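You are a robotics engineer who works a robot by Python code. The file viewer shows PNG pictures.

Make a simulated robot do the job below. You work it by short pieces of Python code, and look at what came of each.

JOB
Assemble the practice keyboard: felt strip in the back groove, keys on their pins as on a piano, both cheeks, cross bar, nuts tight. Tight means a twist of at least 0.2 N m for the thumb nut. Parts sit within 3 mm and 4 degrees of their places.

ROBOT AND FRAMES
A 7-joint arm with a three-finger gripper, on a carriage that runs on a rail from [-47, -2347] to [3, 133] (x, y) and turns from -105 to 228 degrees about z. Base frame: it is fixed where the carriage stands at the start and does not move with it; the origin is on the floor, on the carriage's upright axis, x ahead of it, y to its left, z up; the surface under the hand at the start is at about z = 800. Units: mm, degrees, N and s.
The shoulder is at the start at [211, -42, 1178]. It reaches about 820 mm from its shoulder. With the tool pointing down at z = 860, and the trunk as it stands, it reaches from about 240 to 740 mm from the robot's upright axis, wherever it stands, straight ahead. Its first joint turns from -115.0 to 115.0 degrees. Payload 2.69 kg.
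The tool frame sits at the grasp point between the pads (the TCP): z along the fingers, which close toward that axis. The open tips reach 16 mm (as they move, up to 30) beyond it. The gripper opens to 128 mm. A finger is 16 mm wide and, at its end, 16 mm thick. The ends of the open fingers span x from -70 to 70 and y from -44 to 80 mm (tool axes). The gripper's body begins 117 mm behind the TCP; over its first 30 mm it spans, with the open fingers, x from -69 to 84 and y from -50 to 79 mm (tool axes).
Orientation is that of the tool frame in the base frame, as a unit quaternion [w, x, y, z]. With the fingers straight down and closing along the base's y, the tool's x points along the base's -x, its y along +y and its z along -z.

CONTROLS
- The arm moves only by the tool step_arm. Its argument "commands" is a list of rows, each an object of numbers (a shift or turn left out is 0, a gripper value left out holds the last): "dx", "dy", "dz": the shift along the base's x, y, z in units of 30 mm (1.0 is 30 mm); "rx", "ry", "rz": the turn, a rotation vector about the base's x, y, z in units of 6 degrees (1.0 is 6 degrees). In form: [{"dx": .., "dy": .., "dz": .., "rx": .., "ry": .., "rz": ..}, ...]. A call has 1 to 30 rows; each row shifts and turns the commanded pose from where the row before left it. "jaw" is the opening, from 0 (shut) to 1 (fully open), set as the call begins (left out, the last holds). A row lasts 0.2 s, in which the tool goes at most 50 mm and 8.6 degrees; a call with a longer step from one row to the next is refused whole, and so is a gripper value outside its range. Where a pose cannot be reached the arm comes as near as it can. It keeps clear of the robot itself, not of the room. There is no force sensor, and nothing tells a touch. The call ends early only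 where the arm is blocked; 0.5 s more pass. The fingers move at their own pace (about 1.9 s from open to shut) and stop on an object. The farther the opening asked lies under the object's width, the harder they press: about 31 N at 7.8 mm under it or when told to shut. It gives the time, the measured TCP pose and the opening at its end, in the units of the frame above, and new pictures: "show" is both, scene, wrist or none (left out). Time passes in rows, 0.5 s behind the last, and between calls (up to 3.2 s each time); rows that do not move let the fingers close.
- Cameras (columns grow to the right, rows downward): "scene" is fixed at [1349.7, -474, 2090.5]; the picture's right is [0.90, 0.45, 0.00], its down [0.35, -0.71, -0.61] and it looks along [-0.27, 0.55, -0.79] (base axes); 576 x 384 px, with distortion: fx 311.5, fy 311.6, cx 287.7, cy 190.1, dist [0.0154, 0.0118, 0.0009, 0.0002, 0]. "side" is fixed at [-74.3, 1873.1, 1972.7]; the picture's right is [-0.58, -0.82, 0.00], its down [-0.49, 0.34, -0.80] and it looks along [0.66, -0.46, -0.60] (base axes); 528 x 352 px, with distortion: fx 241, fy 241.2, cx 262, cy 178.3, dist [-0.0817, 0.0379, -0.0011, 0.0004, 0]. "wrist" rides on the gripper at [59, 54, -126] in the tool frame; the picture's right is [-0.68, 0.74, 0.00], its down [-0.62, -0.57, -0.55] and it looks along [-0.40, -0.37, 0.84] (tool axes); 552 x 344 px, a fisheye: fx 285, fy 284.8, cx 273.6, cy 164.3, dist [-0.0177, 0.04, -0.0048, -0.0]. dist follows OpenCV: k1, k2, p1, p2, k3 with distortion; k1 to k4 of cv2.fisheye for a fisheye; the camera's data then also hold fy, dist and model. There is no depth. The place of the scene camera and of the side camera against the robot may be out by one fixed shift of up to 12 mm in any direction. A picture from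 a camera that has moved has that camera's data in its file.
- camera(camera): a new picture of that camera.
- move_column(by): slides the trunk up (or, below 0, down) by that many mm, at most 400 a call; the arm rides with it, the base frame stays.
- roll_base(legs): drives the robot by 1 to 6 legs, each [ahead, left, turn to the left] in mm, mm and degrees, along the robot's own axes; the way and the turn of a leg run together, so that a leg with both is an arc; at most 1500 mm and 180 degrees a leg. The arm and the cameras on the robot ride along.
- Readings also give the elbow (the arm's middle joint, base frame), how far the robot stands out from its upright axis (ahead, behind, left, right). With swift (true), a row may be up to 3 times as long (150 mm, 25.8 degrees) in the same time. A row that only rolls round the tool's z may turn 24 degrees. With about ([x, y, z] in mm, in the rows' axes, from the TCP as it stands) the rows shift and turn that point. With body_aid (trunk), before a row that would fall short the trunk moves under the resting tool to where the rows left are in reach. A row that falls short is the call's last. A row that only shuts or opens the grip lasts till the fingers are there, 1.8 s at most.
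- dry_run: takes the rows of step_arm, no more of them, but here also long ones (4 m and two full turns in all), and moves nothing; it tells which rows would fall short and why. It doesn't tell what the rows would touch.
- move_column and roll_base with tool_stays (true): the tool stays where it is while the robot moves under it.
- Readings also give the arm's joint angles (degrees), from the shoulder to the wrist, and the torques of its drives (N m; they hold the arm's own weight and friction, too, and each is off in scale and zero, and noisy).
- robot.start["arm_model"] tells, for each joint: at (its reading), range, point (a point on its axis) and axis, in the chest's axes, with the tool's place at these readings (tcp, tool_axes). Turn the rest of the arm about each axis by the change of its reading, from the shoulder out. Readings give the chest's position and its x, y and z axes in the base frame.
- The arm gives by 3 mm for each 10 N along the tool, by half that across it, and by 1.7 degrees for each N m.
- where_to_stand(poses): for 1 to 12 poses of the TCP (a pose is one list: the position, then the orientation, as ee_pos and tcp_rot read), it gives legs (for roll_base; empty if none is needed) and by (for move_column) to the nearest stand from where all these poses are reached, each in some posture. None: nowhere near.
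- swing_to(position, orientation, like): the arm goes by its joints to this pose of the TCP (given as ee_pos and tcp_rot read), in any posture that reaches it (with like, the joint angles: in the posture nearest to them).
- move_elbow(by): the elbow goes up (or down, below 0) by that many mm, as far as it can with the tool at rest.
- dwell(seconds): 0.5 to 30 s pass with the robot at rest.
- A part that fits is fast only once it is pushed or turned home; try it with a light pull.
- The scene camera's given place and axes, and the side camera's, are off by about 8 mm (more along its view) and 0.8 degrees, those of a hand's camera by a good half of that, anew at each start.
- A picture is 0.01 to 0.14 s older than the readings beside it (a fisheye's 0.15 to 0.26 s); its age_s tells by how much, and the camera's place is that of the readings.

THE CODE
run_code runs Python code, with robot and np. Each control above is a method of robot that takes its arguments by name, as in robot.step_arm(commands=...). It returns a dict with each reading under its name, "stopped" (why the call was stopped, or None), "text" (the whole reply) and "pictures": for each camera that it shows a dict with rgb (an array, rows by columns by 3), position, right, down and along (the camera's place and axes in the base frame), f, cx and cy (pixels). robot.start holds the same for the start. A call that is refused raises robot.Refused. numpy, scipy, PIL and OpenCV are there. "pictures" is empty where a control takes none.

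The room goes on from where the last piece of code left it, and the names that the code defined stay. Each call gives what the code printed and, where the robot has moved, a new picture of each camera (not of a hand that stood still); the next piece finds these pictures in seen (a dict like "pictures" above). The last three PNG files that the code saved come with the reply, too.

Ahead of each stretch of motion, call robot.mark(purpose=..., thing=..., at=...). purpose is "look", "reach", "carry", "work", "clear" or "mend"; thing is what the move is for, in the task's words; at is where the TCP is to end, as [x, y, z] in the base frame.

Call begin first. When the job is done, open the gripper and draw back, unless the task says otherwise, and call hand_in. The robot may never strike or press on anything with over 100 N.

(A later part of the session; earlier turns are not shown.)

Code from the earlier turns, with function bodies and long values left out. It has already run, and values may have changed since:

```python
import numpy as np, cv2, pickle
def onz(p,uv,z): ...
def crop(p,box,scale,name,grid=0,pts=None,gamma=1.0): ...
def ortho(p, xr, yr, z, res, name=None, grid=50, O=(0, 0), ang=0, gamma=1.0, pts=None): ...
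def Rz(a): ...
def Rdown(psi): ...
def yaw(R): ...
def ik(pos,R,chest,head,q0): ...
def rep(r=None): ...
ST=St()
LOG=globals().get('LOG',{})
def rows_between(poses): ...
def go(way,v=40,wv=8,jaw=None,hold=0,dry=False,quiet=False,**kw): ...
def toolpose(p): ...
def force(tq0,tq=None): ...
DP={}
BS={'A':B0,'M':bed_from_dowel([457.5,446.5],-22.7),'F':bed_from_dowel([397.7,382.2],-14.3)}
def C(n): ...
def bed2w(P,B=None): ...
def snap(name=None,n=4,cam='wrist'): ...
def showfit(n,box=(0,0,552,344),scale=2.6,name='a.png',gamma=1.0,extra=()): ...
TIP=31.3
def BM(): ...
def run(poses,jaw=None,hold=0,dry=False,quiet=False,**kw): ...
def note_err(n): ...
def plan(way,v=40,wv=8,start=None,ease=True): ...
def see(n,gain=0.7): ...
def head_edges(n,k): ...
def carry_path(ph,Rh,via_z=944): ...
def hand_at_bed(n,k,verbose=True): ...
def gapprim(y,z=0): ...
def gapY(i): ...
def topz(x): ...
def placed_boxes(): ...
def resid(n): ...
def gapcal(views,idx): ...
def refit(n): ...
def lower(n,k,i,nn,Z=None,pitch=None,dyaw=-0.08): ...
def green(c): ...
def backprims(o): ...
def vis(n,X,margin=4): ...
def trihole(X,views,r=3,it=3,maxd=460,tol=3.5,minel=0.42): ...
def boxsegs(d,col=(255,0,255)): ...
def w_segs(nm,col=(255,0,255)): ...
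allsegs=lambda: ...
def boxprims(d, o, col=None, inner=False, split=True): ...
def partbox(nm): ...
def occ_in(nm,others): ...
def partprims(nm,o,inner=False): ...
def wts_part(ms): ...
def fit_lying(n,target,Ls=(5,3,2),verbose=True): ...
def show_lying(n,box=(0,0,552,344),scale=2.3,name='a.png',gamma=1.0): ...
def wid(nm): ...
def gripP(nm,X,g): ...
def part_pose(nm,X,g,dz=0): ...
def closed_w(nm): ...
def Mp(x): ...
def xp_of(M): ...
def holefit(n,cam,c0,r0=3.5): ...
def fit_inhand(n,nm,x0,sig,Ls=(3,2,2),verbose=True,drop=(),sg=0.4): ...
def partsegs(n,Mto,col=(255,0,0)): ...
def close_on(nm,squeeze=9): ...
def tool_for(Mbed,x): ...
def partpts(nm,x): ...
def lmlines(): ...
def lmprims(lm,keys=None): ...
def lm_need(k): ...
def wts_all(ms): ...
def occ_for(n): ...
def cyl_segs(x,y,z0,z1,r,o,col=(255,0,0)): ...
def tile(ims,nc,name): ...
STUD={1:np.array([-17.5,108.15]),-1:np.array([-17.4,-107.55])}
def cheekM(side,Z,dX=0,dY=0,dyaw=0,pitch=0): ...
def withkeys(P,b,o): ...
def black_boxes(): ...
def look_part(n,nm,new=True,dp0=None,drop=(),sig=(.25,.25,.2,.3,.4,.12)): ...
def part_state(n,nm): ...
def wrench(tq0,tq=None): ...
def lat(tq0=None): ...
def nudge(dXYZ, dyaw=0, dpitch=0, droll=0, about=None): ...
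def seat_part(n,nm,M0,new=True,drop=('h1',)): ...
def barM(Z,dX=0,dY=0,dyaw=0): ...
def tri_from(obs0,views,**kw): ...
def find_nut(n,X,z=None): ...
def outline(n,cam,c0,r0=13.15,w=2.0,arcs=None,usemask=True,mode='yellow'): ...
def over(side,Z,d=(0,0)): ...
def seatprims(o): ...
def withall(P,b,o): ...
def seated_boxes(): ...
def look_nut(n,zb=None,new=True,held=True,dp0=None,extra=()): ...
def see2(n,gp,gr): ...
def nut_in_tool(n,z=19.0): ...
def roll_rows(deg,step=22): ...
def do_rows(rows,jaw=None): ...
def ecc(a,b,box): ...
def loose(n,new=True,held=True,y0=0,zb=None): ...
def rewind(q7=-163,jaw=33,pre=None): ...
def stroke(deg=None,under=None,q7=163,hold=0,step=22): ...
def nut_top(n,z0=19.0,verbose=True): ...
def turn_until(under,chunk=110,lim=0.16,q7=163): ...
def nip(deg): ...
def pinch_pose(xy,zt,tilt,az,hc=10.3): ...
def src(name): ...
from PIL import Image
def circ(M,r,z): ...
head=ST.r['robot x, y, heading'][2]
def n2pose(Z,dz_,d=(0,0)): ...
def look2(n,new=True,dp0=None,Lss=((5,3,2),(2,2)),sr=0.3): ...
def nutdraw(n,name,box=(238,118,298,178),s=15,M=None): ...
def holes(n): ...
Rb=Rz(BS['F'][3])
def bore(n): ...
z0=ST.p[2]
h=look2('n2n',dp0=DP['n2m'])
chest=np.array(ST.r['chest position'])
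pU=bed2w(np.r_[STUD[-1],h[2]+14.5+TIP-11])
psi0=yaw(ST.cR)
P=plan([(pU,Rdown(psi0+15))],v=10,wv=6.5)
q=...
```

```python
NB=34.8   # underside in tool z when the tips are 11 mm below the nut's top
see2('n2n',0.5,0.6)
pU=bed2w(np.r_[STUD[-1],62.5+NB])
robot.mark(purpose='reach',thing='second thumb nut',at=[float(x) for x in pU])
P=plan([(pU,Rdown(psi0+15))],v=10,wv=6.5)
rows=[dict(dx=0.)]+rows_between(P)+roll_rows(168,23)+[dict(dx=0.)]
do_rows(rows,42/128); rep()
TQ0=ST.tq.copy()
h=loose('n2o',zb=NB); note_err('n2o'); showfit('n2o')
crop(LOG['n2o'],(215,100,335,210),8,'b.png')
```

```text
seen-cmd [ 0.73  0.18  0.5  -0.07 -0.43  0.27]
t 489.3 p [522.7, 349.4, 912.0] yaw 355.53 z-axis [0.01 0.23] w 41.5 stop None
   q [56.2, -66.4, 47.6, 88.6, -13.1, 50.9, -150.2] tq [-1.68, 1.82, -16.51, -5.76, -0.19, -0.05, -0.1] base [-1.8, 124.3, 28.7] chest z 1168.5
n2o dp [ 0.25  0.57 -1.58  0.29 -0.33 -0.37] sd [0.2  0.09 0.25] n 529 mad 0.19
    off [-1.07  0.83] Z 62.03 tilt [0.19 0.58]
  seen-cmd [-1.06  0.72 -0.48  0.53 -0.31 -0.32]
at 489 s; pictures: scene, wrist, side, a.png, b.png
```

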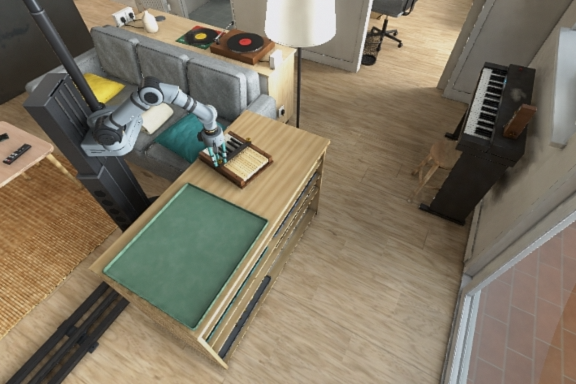

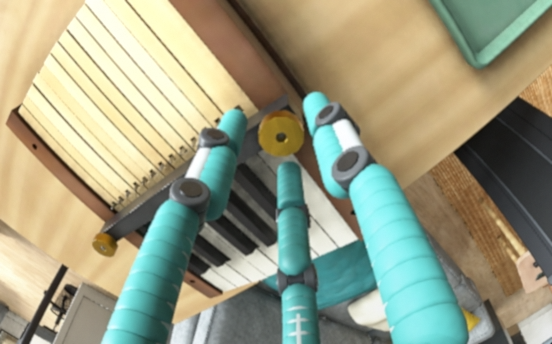

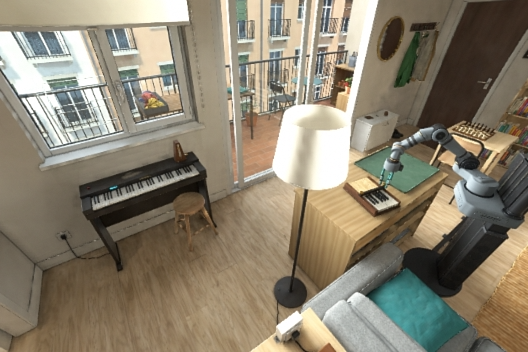

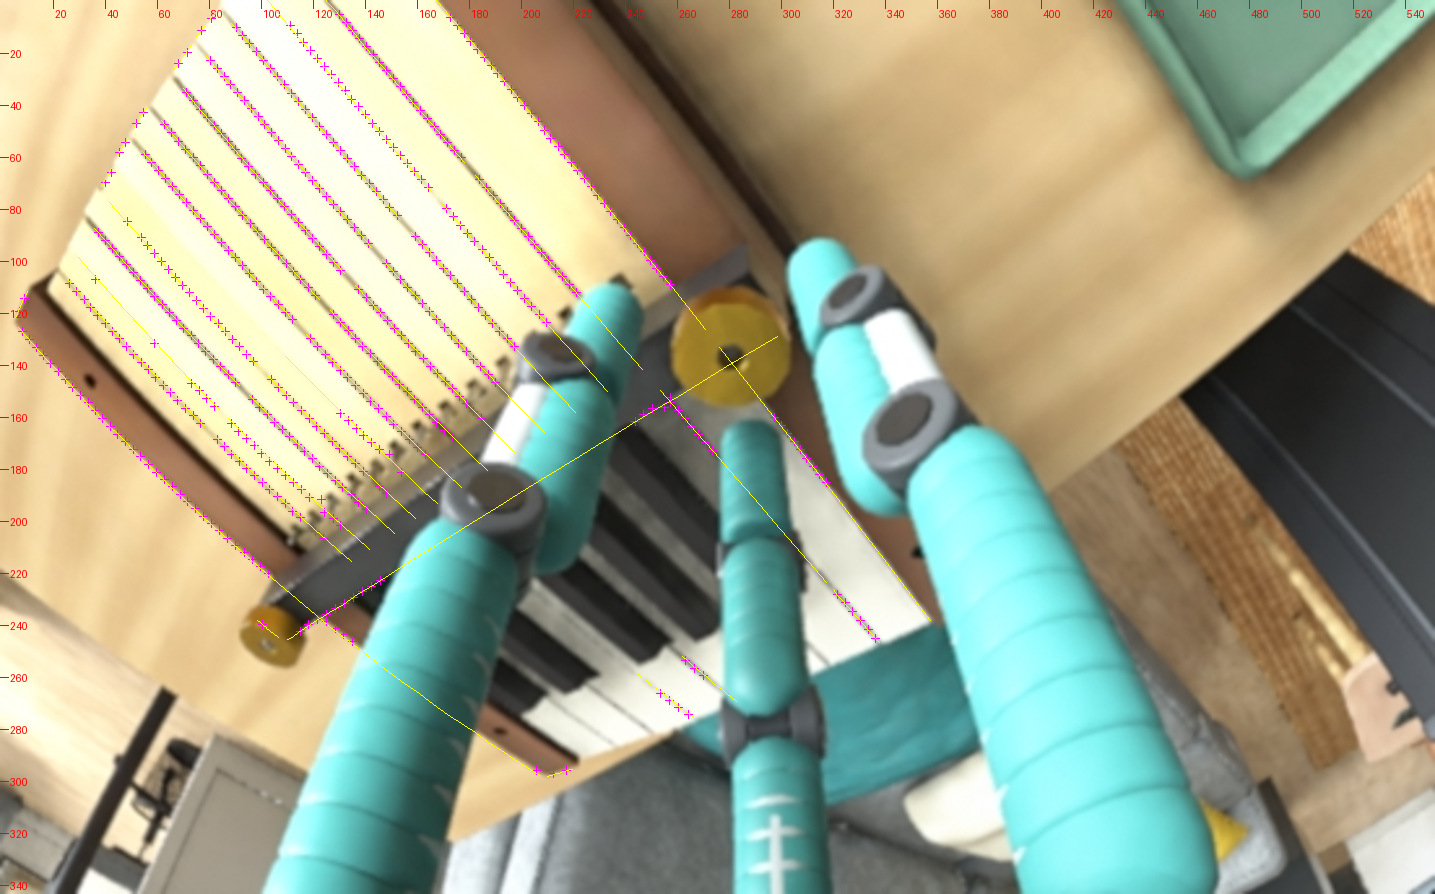

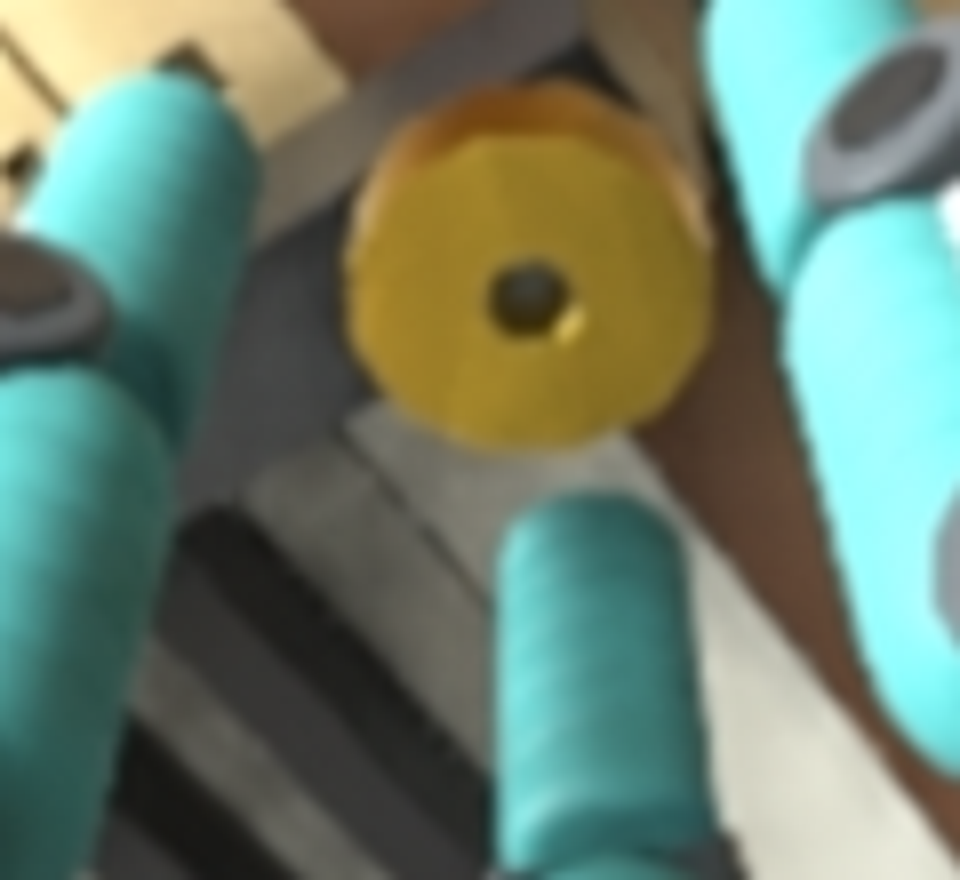

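```python
nut_in_tool('n2o',z=19.5)
c=C('n2o'); 
for Z in (76.5,77.5):
    hh,r_,s_=holefit('n2o',c,bed2w(np.r_[STUD[-1],Z]),3.1); print(Z,(np.linalg.inv(BM())@np.r_[hh,1])[:2]-STUD[-1],r_)
see2('n2o',0.9,0.7)
robot.mark(purpose='work',thing='second thumb nut',at=[float(x) for x in pU])
go([(pU,Rdown(yaw(ST.cR)))],v=3,hold=0,quiet=True)
TQ0=ST.tq.copy()
do_rows([dict(dx=0.)],20/128); print(ST.w,force(TQ0),ST.p)
h=loose('n2p',zb=NB); nut_top('n2p',19.5)
```

```text
n2o hole in tool [ 1.78  1.6  19.5 ] r 3.02
76.5 [ 0.49 -0.43] 3.0354166666666753
77.5 [ 0.94 -0.74] 3.01458333333334
  seen-cmd [-1.06  0.72 -0.48  0.53 -0.31 -0.32]
26.7 [-0.89  2.45  0.05] [523.7 346.5 913. ]
n2p dp [-0.37 -0.9   0.05  0.2  -0.28  0.33] sd [0.26 0.14 0.26] n 542 mad 0.1
    off [ 0.7  -0.93] Z 62.92 tilt [-0.16  0.09]
n2p nut top at tool z 20.59 reading: top 78.25 vision 77.13
at 491 s; pictures: scene, wrist, side
```

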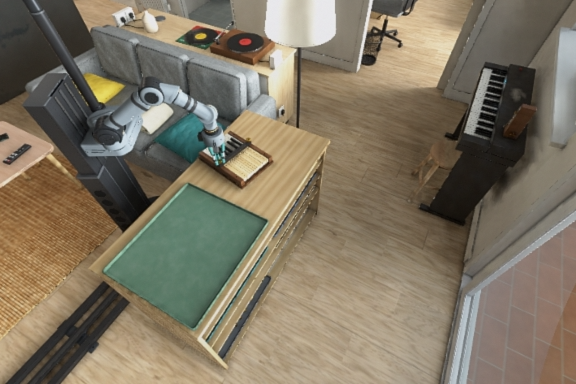

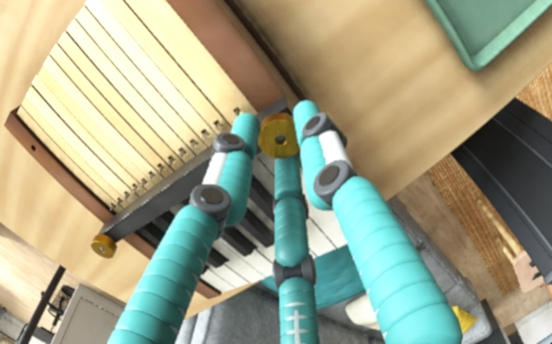

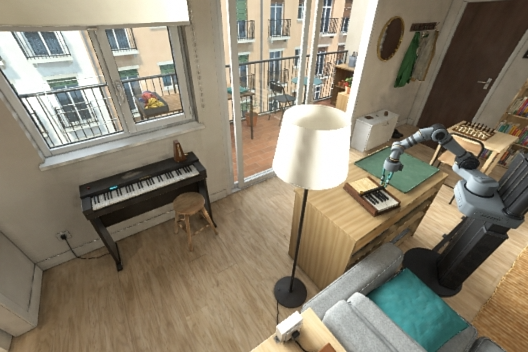

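```python
go([(ST.cp+np.array([0.36,-0.95,-1.7]),ST.cR)],v=2,hold=1,quiet=True); print(force(TQ0),ST.p)
stroke(110)
if ST.tq[6]+0.12<0.16: stroke(163-ST.q[6],hold=1)
h=loose('n2q',zb=NB); nut_top('n2q',20)
```

```text
[-0.16  1.04 -2.12] [523.7 346.4 912.9]
turned 110  dz -0.3 z 912.6  q7 -39  twist -0.04  F [-2.66 -1.22 -2.  ] w 26.7
turned 202  dz -1.3 z 911.3  q7 161  twist 0.03  F [3.07 0.57 0.64] w 26.7
n2q dp [-0.16 -1.59 -0.8   0.56 -0.24  2.64] sd [0.13 0.07 0.19] n 403 mad 0.21
    off [ 0.4  -0.74] Z 61.66 tilt [-0.2   0.29]
n2q nut top at tool z 21.54 reading: top 75.60 vision 74.92
at 496 s; pictures: scene, wrist, side
```

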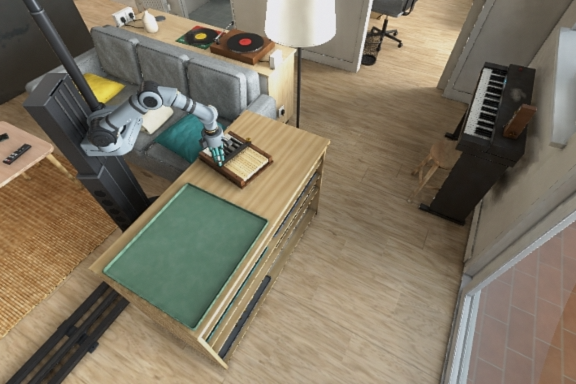

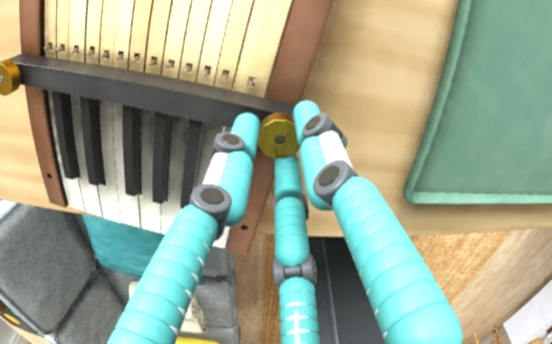

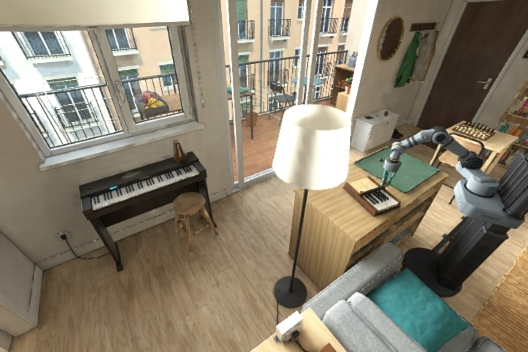

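```python
showfit('n2q')
for n in ('n1l','n1m','n1n','n1o','n1p','n1q','n1r','n2o','n2p','n2q'):
    if n in DP: print(n,DP[n].round(2),'q7',LOG[n]['q'][6],'psi %.1f'%yaw(LOG[n]['R']),'fk psi %.1f'%yaw(toolpose(LOG[n])[1]))
print(yaw(ST.R),yaw(ST.cR))
```

```text
n1l [-1.05 -0.96 -1.34 -0.13  0.03  2.68] q7 156.3 psi 40.2 fk psi 40.1
n1m [-0.93 -0.94 -1.33 -0.13  0.04 -0.11] q7 156.3 psi 40.1 fk psi 40.1
n1n [-0.98  0.05 -1.35 -0.29 -0.09  0.01] q7 160.2 psi 37.2 fk psi 37.2
n1o [ 0.58  0.38 -2.37 -0.54 -0.12  2.99] q7 159.2 psi 36.9 fk psi 37.0
n1p [-1.84  0.53 -2.46 -0.43 -0.12  2.41] q7 161.0 psi 35.6 fk psi 35.6
n1q [ 0.7   0.56 -1.   -0.29  0.18 -0.02] q7 35.3 psi 165.1 fk psi 165.0
n2o [ 0.25  0.57 -1.58  0.29 -0.33 -0.37] q7 -150.2 psi 355.5 fk psi 355.7
n2p [-0.37 -0.9   0.05  0.2  -0.28  0.33] q7 -150.6 psi 355.4 fk psi 355.4
n2q [-0.16 -1.59 -0.8   0.56 -0.24  2.64] q7 161.2 psi 43.2 fk psi 43.1
43.1776572903485 43.346003754163405
at 496 s; pictures: a.png
```

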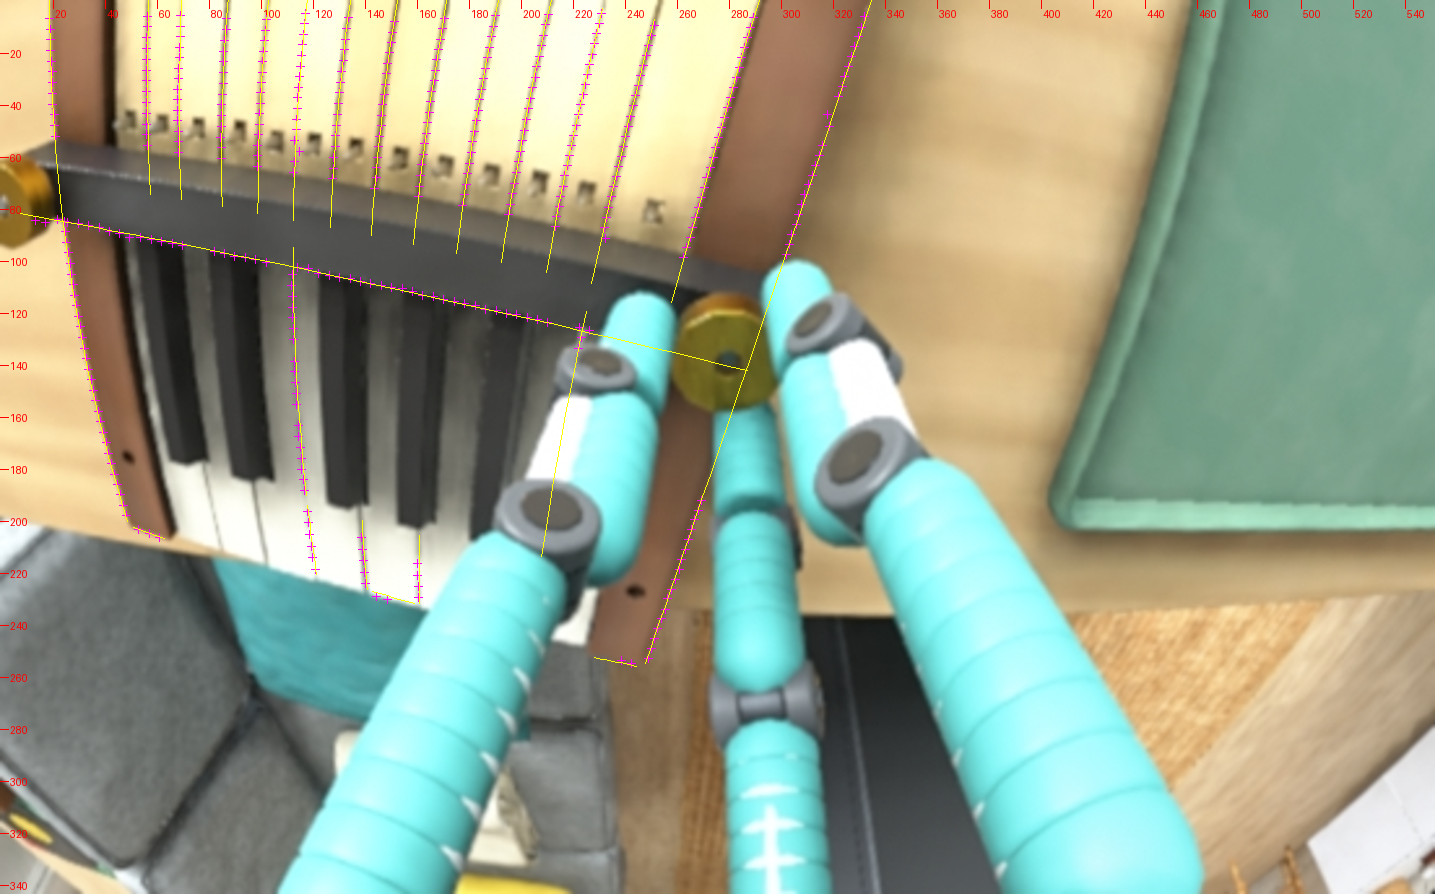

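```python
z0=ST.p[2]; F0=force(TQ0)
go([(ST.cp+np.array([-0.8,-0.2,3.0]),ST.cR)],v=3,hold=2,quiet=True); print('pull',force(TQ0),'dz',ST.p[2]-z0)
h=loose('n2r',zb=NB); nut_top('n2r',20)
```

```text
pull [1.15 0.24 9.21] dz 0.0
n2r dp [-0.09 -1.58 -0.69  0.52 -0.14  0.11] sd [0.13 0.07 0.19] n 403 mad 0.2
    off [ 0.39 -0.73] Z 61.79 tilt [-0.29  0.23]
n2r nut top at tool z 21.40 reading: top 75.75 vision 75.19
at 497 s; pictures: scene, wrist, side
```

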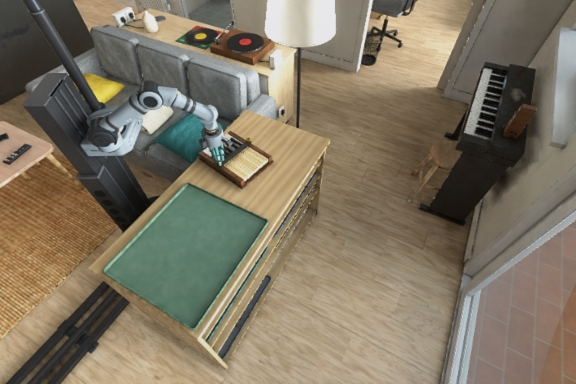

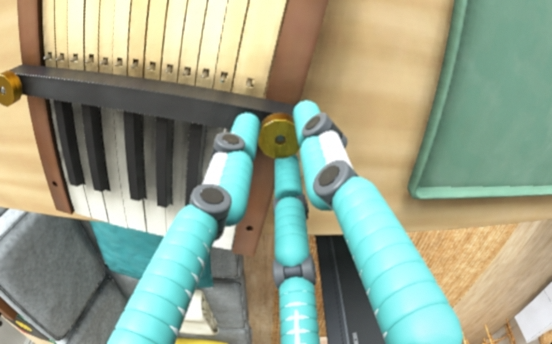

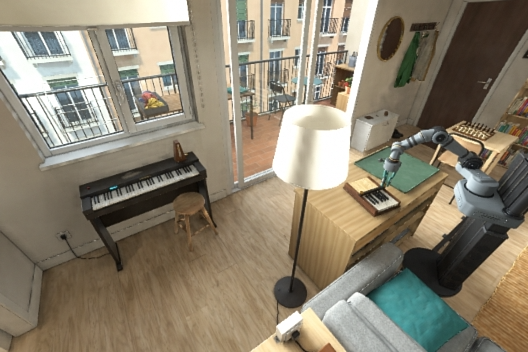

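```python
rewind(pre=dict(dz=-3.0/30)); print(force(TQ0),ST.p,ST.q[6])
stroke(under=3); print(ST.tq[6]+0.12)
done=ST.tq[6]+0.12>0.16
if not done:
    rewind(); print(force(TQ0),ST.p)
    done=turn_until(3,chunk=165)
print(done)
do_rows([dict(dx=0.)]) if False else None
h=loose('n2s',zb=NB,y0=2); nut_top('n2s',21)
```

```text
[ 0.2  -0.07  0.47] [522.3 348.6 911.8] -162.7
turned 326  dz -1.7 z 910.1  q7 163  twist -0.07  F [-1.95 -0.96  1.59] w 26.1
-0.07
[ 0.    0.1  -0.29] [523.7 347.8 913.3]
turned 165  dz -2.2 z 911.1  q7 3  twist 0.00  F [-2.64 -0.43 -0.29] w 26.0
turned 160  dz -0.5 z 910.6  q7 163  twist 0.03  F [-2.33 -1.47  2.7 ] w 26.0
False
n2s dp [-0.1  -1.96 -1.49  0.53 -0.18  3.41] sd [0.13 0.07 0.19] n 394 mad 0.2
    off [ 0.38 -0.68] Z 61.08 tilt [0.22 0.4 ]
n2s nut top at tool z 22.79 reading: top 73.65 vision 73.08
at 513 s; pictures: scene, wrist, side
```

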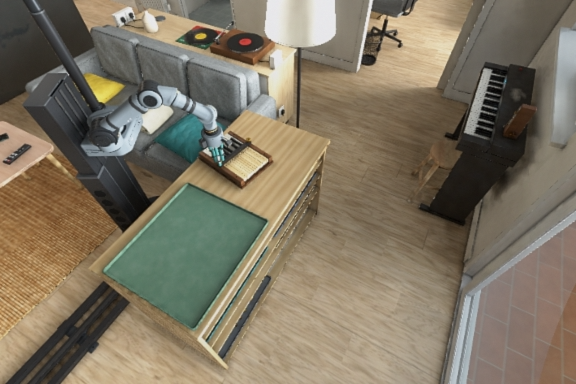

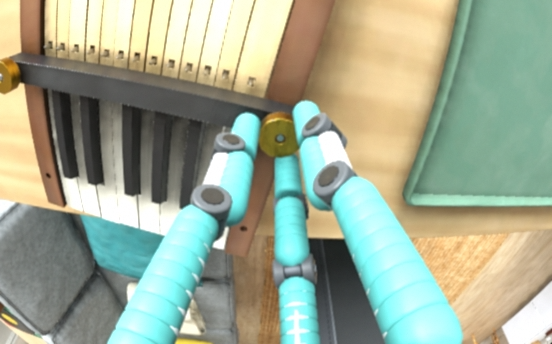

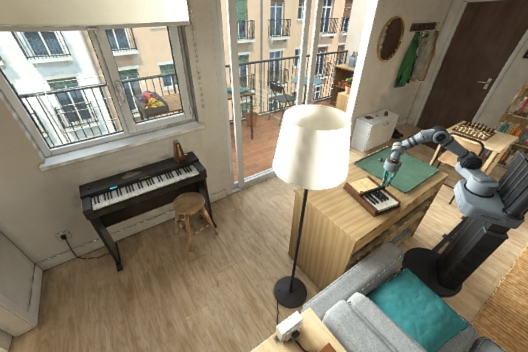

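```python
for n in ('n1m','n1n','n1o','n1p','n1q'):
    try: nut_top(n,21)
    except Exception as e: print(n,e)
rewind(pre=dict(dz=-1.5/30,dx=0.5/30,dy=0.2/30)); print(force(TQ0),ST.p)
done=turn_until(3,chunk=110)
print(done)
h=loose('n2t',zb=NB,y0=2); nut_top('n2t',21)
```

```text
n1m nut top at tool z 19.98 reading: top 76.27 vision 74.27
n1n nut top at tool z 19.11 reading: top 75.63 vision 73.79
n1o nut top at tool z 20.14 reading: top 75.60 vision 71.20
n1p nut top at tool z 21.00 reading: top 73.24 vision 70.53
n1q nut top at tool z 22.15 reading: top 74.69 vision 72.11
[ 0.06  0.11 -0.42] [523.4 346.  907.9]
turned 110  dz 0.7 z 908.6  q7 -54  twist -0.08  F [0.61 0.34 2.91] w 26.1
turned 110  dz 0.0 z 908.6  q7 57  twist 0.00  F [0.47 0.11 8.16] w 26.1
turned 106  dz 0.9 z 909.5  q7 162  twist 0.03  F [0.7  0.28 7.03] w 26.1
False
n2t dp [-0.16 -1.48 -0.85  0.5  -0.2   0.93] sd [0.13 0.07 0.19] n 411 mad 0.2
    off [ 0.37 -0.7 ] Z 59.75 tilt [-0.05  0.29]
n2t nut top at tool z 22.39 reading: top 72.95 vision 72.16
at 523 s; pictures: scene, wrist, side
```

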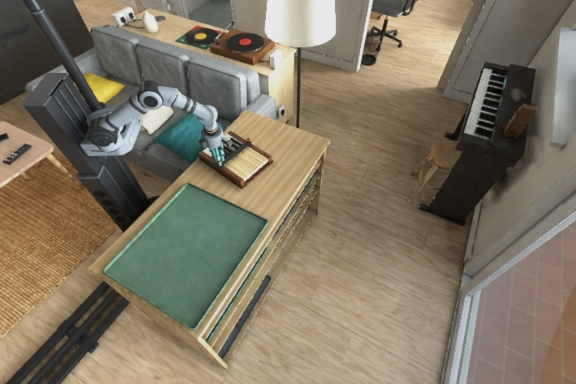

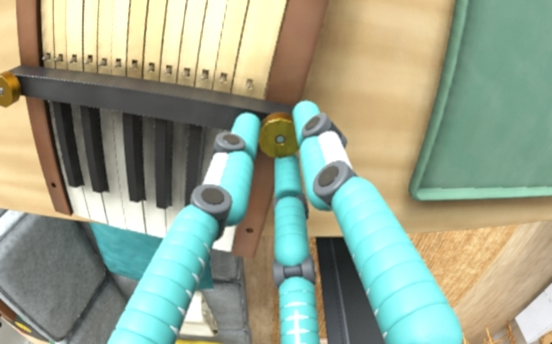

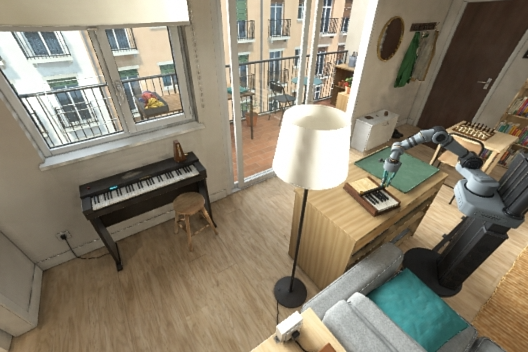

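```python
rewind(pre=dict(dz=-0.5/30)); print(force(TQ0),ST.p)
done=turn_until(3,chunk=82)
print(done)
h=loose('n2u',zb=NB,y0=1); nut_top('n2u',21)
```

```text
[0.11 0.22 0.16] [523.4 346.8 909.6]
turned 82  dz -0.3 z 909.3  q7 -81  twist -0.08  F [-0.21  0.34  0.6 ] w 26.2
turned 82  dz -0.3 z 909.0  q7 1  twist 0.15  F [-0.51  0.66 -2.39] w 26.1
turned 82  dz 0.0 z 909.0  q7 82  twist 0.20  F [-0.56  0.07  1.06] w 27.1
True
n2u dp [ 0.34  1.52 -0.77 -0.39  0.13  2.26] sd [0.05 0.11 0.1 ] n 480 mad 0.2
    off [0.25 0.55] Z 60.42 tilt [-0.02 -0.73]
n2u nut top at tool z 22.75 reading: top 72.09 vision 72.47
at 532 s; pictures: scene, wrist, side
```

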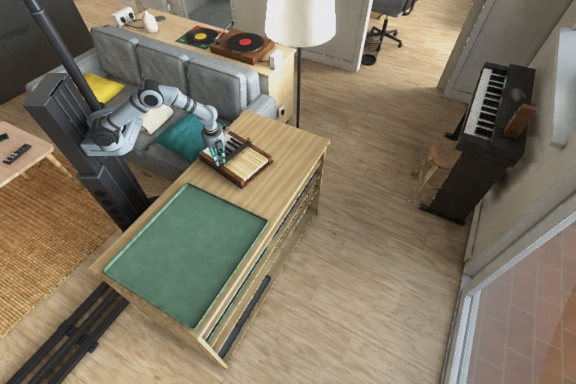

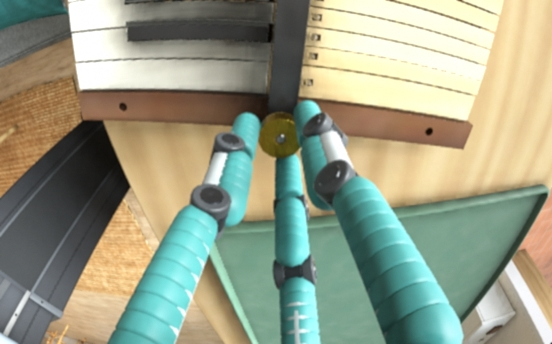

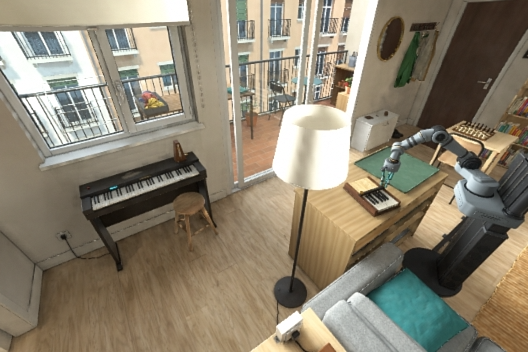

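```python
do_rows([dict(dx=0.)],16/128); print('twist',ST.tq[6]+0.12,ST.w,force(TQ0))
snap('n2v')
for i in range(4):
    t=nip(8)
    if t>0.45: break
snap('n2w')
a_=crop(LOG['n2v'],(245,100,315,170),10,None); b_=crop(LOG['n2w'],(245,100,315,170),10,None)
im=Image.new('RGB',(1400,700)); im.paste(a_,(0,0)); im.paste(b_,(700,0)); im.save('a.png')
h=loose('n2w',new=False,zb=NB); print(force(TQ0))
```

```text
twist 0.24 27.1 [-0.29 -0.27  0.81]
nip 8 twist 0.07 lag -0.05 q7 91.7 w 27.1
nip 8 twist 0.17 lag 0.13 q7 99.4 w 26.1
nip 8 twist 0.40 lag 0.70 q7 106.8 w 26.1
nip 8 twist 0.30 lag 0.43 q7 114.8 w 26.8
n2w dp [ 0.49  0.9   0.08 -0.56 -0.17  0.56] sd [0.07 0.14 0.11] n 335 mad 0.2
    off [0.33 0.36] Z 60.53 tilt [ 0.55 -0.5 ]
[-3.08  1.21  0.95]
at 536 s; pictures: scene, wrist, side, a.png
```

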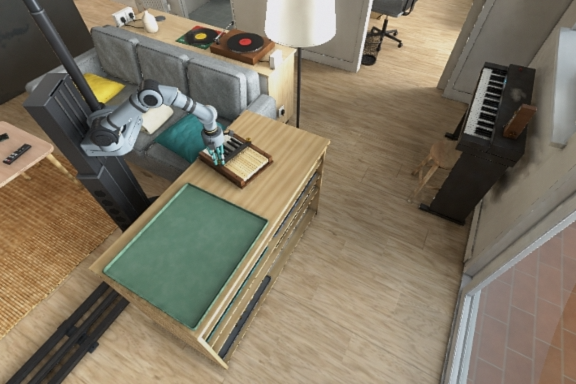

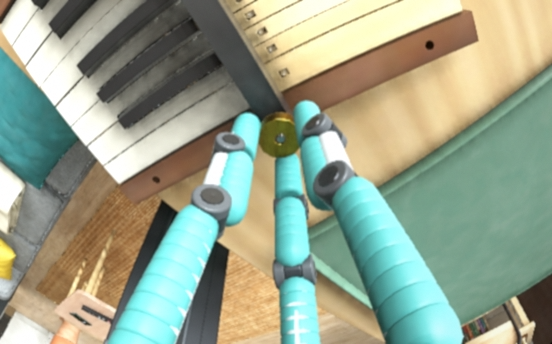

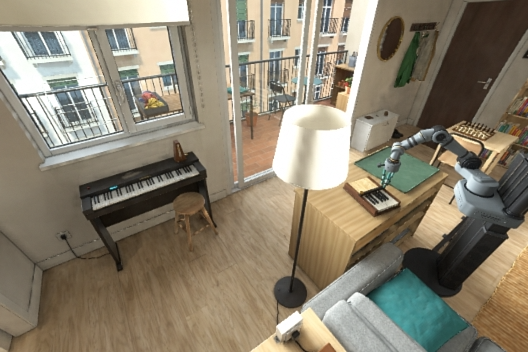

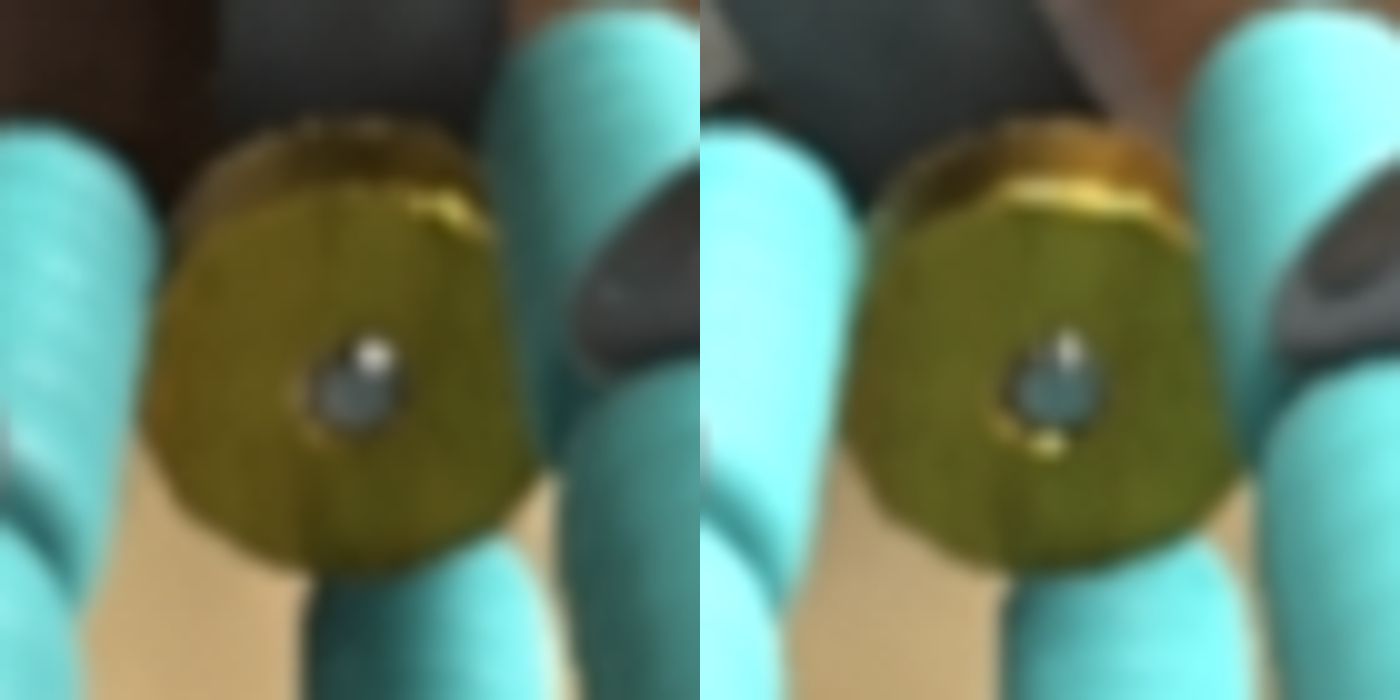

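```python
print(BS['A'],BS['F'])
def Bw(B,X): return np.array(B[:3])+Rz(B[3])@np.asarray(X,float)
cT=np.array([-180.2,-132.5,0.]); zT=803.0+TIP
def push_pose(B,k,off=(0,0),z=zT):
    p=Bw(B,cT+np.r_[off,0]); p[2]=z; return p,Rdown(59.6+B[3]+30+120*k)
BF=np.array(BS['F'],float); BA=np.array(BS['A'],float)
chest=np.array(ST.r['chest position'])
for k in (0,1):
    ps,Rs=push_pose(BF,k,(-8,-8)); 
    way=[(ST.cp+np.array([0,0,22.]),ST.cR),(np.r_[(ps[:2]*.8+ST.cp[:2]*.2),925.],Rs),(ps+np.array([0,0,55.]),Rs),(ps,Rs),push_pose(BF,k),push_pose(BA,k)]
    P=plan(way,v=30,wv=8); q=ST.q.copy(); qs=[]
    for p,R in P[1:]:
        q,e=ik(p,R,chest,head,q); qs.append(np.r_[q,e])
    print(k,len(P),ps,push_pose(BA,k)[0]); print(np.array(qs)[::3].round(0)); print(np.array(qs)[-1].round(0))
snap('sc4',cam='scene'); print(LOG['sc4'].keys())
ortho(C('n2r'),(320,620),(180,480),798.6,3.5,'a.png',grid=20,pts=[Bw(BF,(-188.2,-124.7,0)),Bw(BF,(-188.2,0,0)),Bw(BF,(0,-124.7,0))])
```

```text
[704.31 531.74 814.16 -29.33] [563.4  449.09 814.16 -12.36]
0 18 [349.49 352.13 834.3 ] [482.31 504.48 834.3 ]
[[  61.  -72.   48.   84.  -15.   56.  114.    0.]
 [  68.  -88.   42.   98.  -12.   47.  133.    0.]
 [  74. -103.   41.  108.   -9.   36.  151.    0.]
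 [  74. -103.   53.  103.   -7.   27.  155.    0.]
 [  60.  -88.   59.   86.  -10.   40.  158.    0.]
 [  44.  -70.   66.   68.  -14.   53.  160.    0.]]
[ 42. -67.  67.  66. -14.  55. 160.   0.]
1 27 [349.49 352.13 834.3 ] [482.31 504.48 834.3 ]
[[ 61. -72.  48.  84. -15.  56. 114.   0.]
 [ 63. -77.  45.  90. -14.  53.  96.   0.]
 [ 65. -82.  43.  95. -13.  49.  76.   0.]
 [ 66. -86.  40. 101. -12.  45.  57.   0.]
 [ 67. -91.  38. 107. -11.  41.  39.   0.]
 [ 69. -99.  40. 113.  -8.  32.  33.   0.]
 [ 68. -98.  52. 108.  -6.  24.  36.   0.]
 [ 55. -83.  58.  90. -10.  37.  39.   0.]
 [ 41. -66.  65.  72. -13.  50.  40.   0.]]
[ 38. -64.  66.  70. -14.  52.  40.   0.]
dict_keys(['position', 'right', 'down', 'along', 'f', 'cx', 'cy', 'fy', 'dist', 'model', 'age_s', 'rgb', 'tcp', 'R', 'w', 'q', 'base', 'tq'])
at 536 s; pictures: a.png
```

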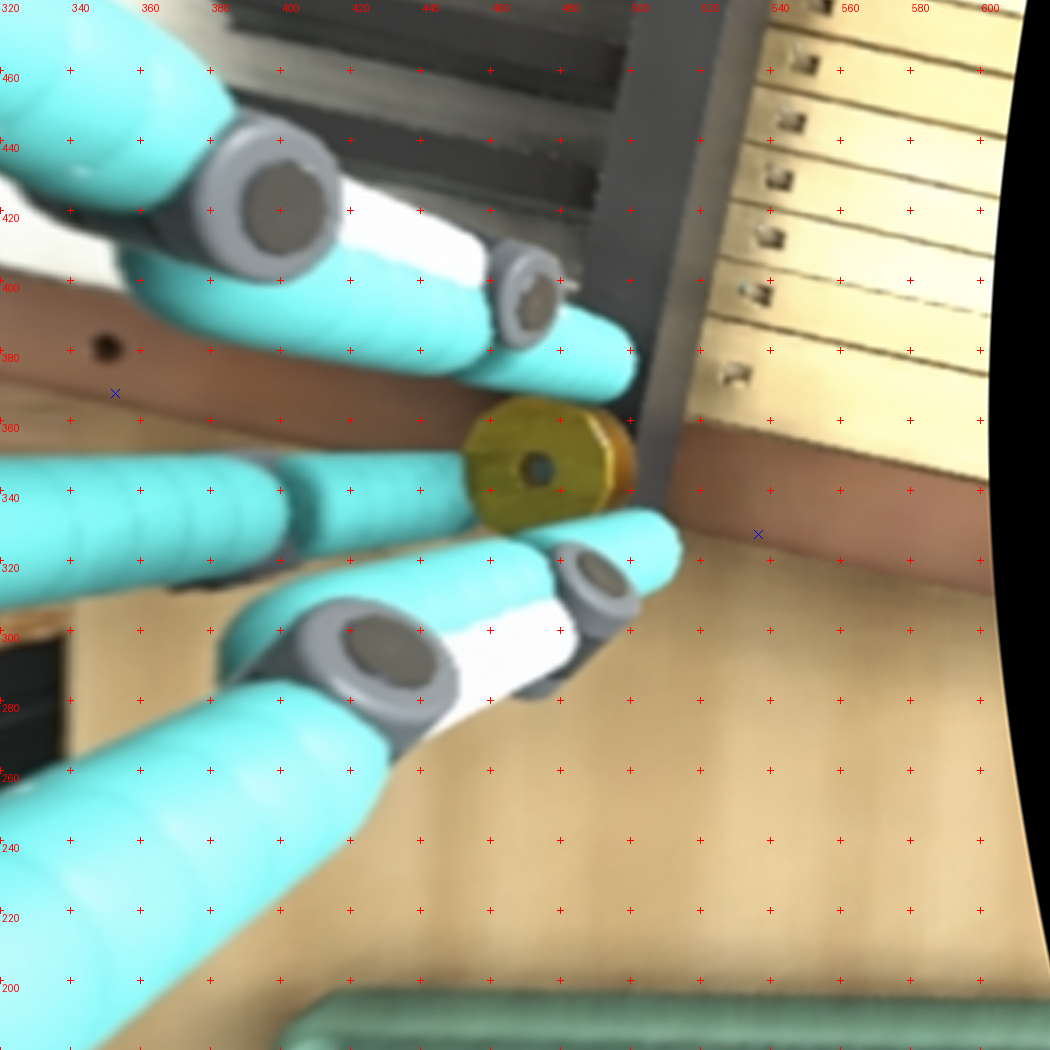

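```python
ps,Rs=push_pose(BF,0,(-8,-8))
up=(ST.cp+np.array([0,0,22.]),ST.cR)
way=[up,(np.r_[(ps[:2]*.2+ST.cp[:2]*.8),934.],ST.cR),(np.r_[(ps[:2]*.85+ST.cp[:2]*.15),918.],Rs),(ps+np.array([0,0,60.]),Rs),(ps,Rs)]
P=plan(way,v=26,wv=8)
Pall=P+plan([push_pose(BF,0),push_pose(BA,0)],v=25,wv=8,start=P[-1])[1:]
rows=rows_between(Pall); print(len(rows)); txt=robot.dry_run(commands=rows)['text']; print(txt)
print(np.array([p for p,R in P]).round(0))
if 'every row' in txt:
    robot.mark(purpose='clear',thing='second thumb nut',at=[float(x) for x in up[0]])
    do_rows([dict(dx=0.)]+rows_between(P[:3]),48/128)
    robot.mark(purpose='reach',thing='keyboard, to slide it back to where it stood',at=[float(x) for x in ps])
    run(P[2:],hold=2)
    TQP=ST.tq.copy(); snap('pa'); DP['pa']=np.zeros(6); note_err('pa'); crop(LOG['pa'],(0,0,552,344),2.5,'a.png')
```

```text
22
every row is in reach
[[524. 347. 908.]
 [524. 347. 921.]
 [507. 347. 932.]
 [482. 348. 933.]
 [458. 349. 930.]
 [433. 350. 926.]
 [408. 350. 923.]
 [384. 351. 919.]
 [363. 352. 907.]
 [349. 352. 888.]
 [349. 352. 863.]
 [349. 352. 843.]
 [349. 352. 834.]]
t 540.0 p [348.5, 351.6, 836.7] yaw 77.09 z-axis [ 0.14 -0.18] w 48.0 stop None
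   q [76.6, -107.0, 51.2, 106.8, -7.2, 25.5, 156.4] tq [-0.66, 1.15, -15.53, -3.58, -0.04, -0.25, -0.11] base [-1.8, 124.3, 28.7] chest z 1166.1
   reading-cmd [-0.99 -0.53  2.4 ] [-0.18 -0.14 -0.15]
  seen-cmd [-0.61 -1.15  1.63 -0.18 -0.19 -0.17]
at 540 s; pictures: scene, wrist, side, a.png
```

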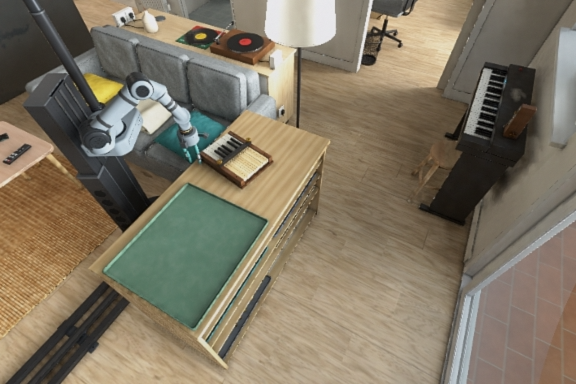

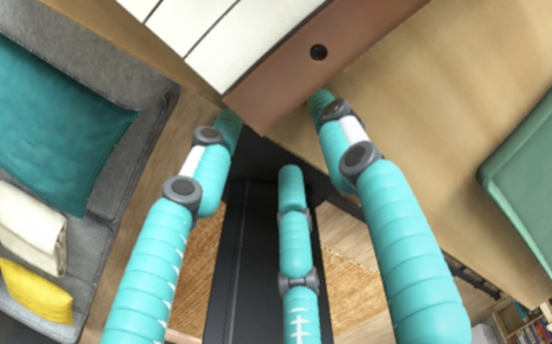

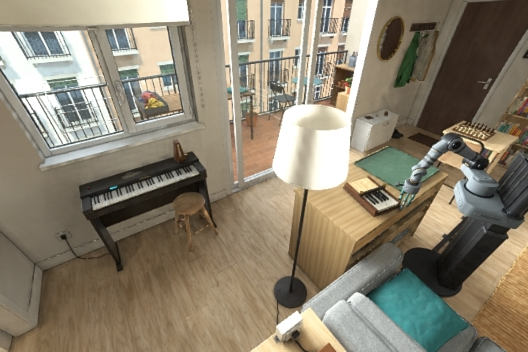

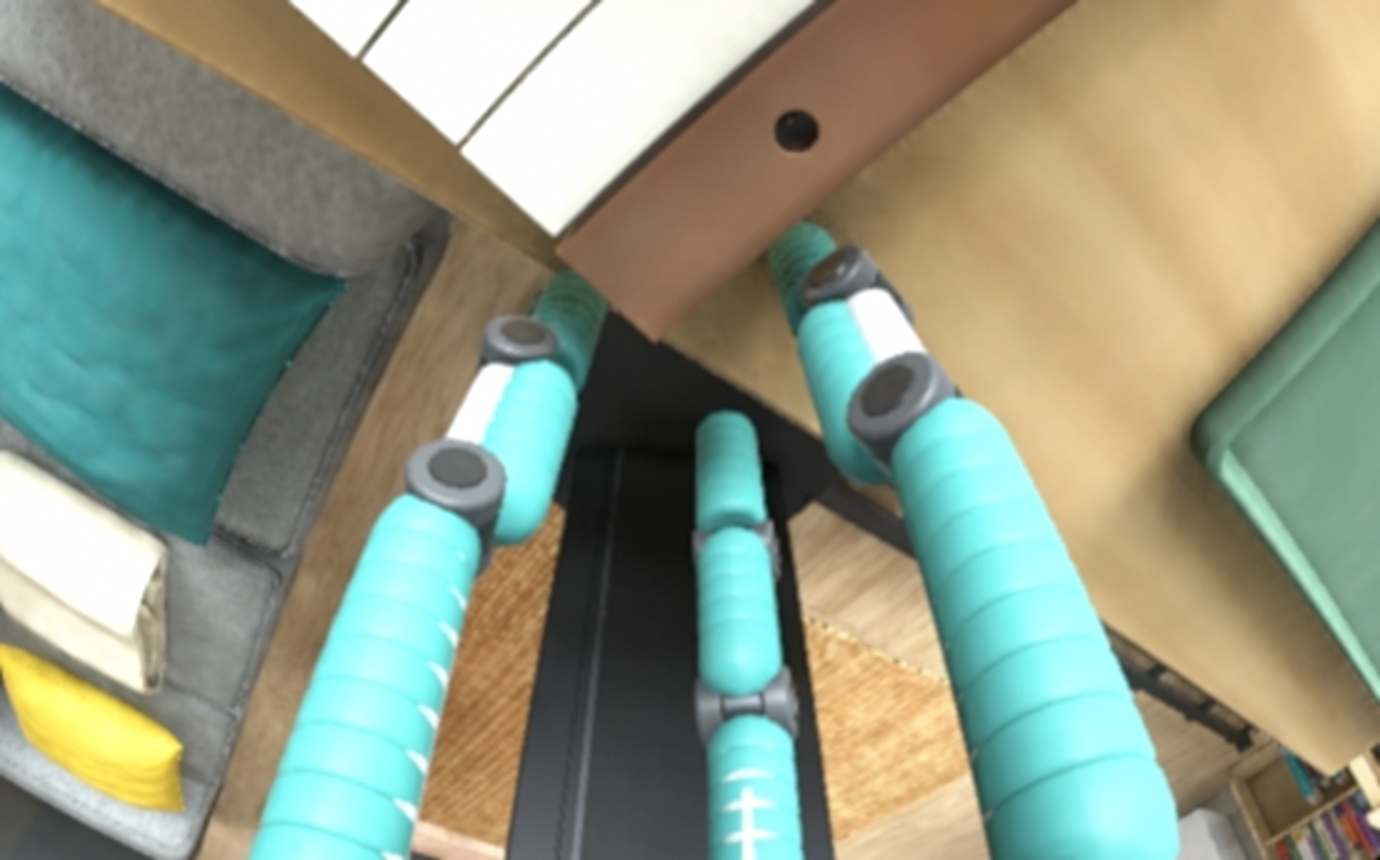

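```python
c=C('pa'); Bi=np.linalg.inv(BM())
for uv in ((262,136),(223,100),(319,52.5)): print((Bi@np.r_[onz(c,np.array(uv,float),851.56),1])[:3].round(1))
see('pa',0.7)
def Bint(f): return BF+(BA-BF)*f
robot.mark(purpose='work',thing='keyboard, slid back to where it stood',at=[float(x) for x in push_pose(BA,0)[0]])
go([push_pose(BF,0),push_pose(Bint(0.18),0)],v=7,wv=8,hold=1)
print('force',force(TQP))
snap('pb'); DP['pb']=np.zeros(6); note_err('pb'); crop(LOG['pb'],(0,0,552,344),2.5,'a.png')
```

```text
[-180.2 -119.8   37.4]
[-180.   -96.1   37.4]
[-137.6 -108.1   37.4]
  seen-cmd [-0.61 -1.15  1.63 -0.18 -0.19 -0.17]
t 542.1 p [371.9, 379.9, 834.8] yaw 73.91 z-axis [-1.3  -1.12] w 48.7 stop None
   q [69.3, -99.0, 54.4, 98.6, -7.6, 33.3, 155.2] tq [0.0, 5.09, -21.0, -11.21, -1.2, -4.19, -0.09] base [-1.8, 124.3, 28.7] chest z 1167.1
   reading-cmd [-7.93 -4.23  0.5 ] [-1.13  1.3  -0.29]
force [14.4   7.4   2.25]
  seen-cmd [-7.5  -4.29  2.17 -1.23  1.03 -0.28]
at 542 s; pictures: scene, wrist, side, a.png
```

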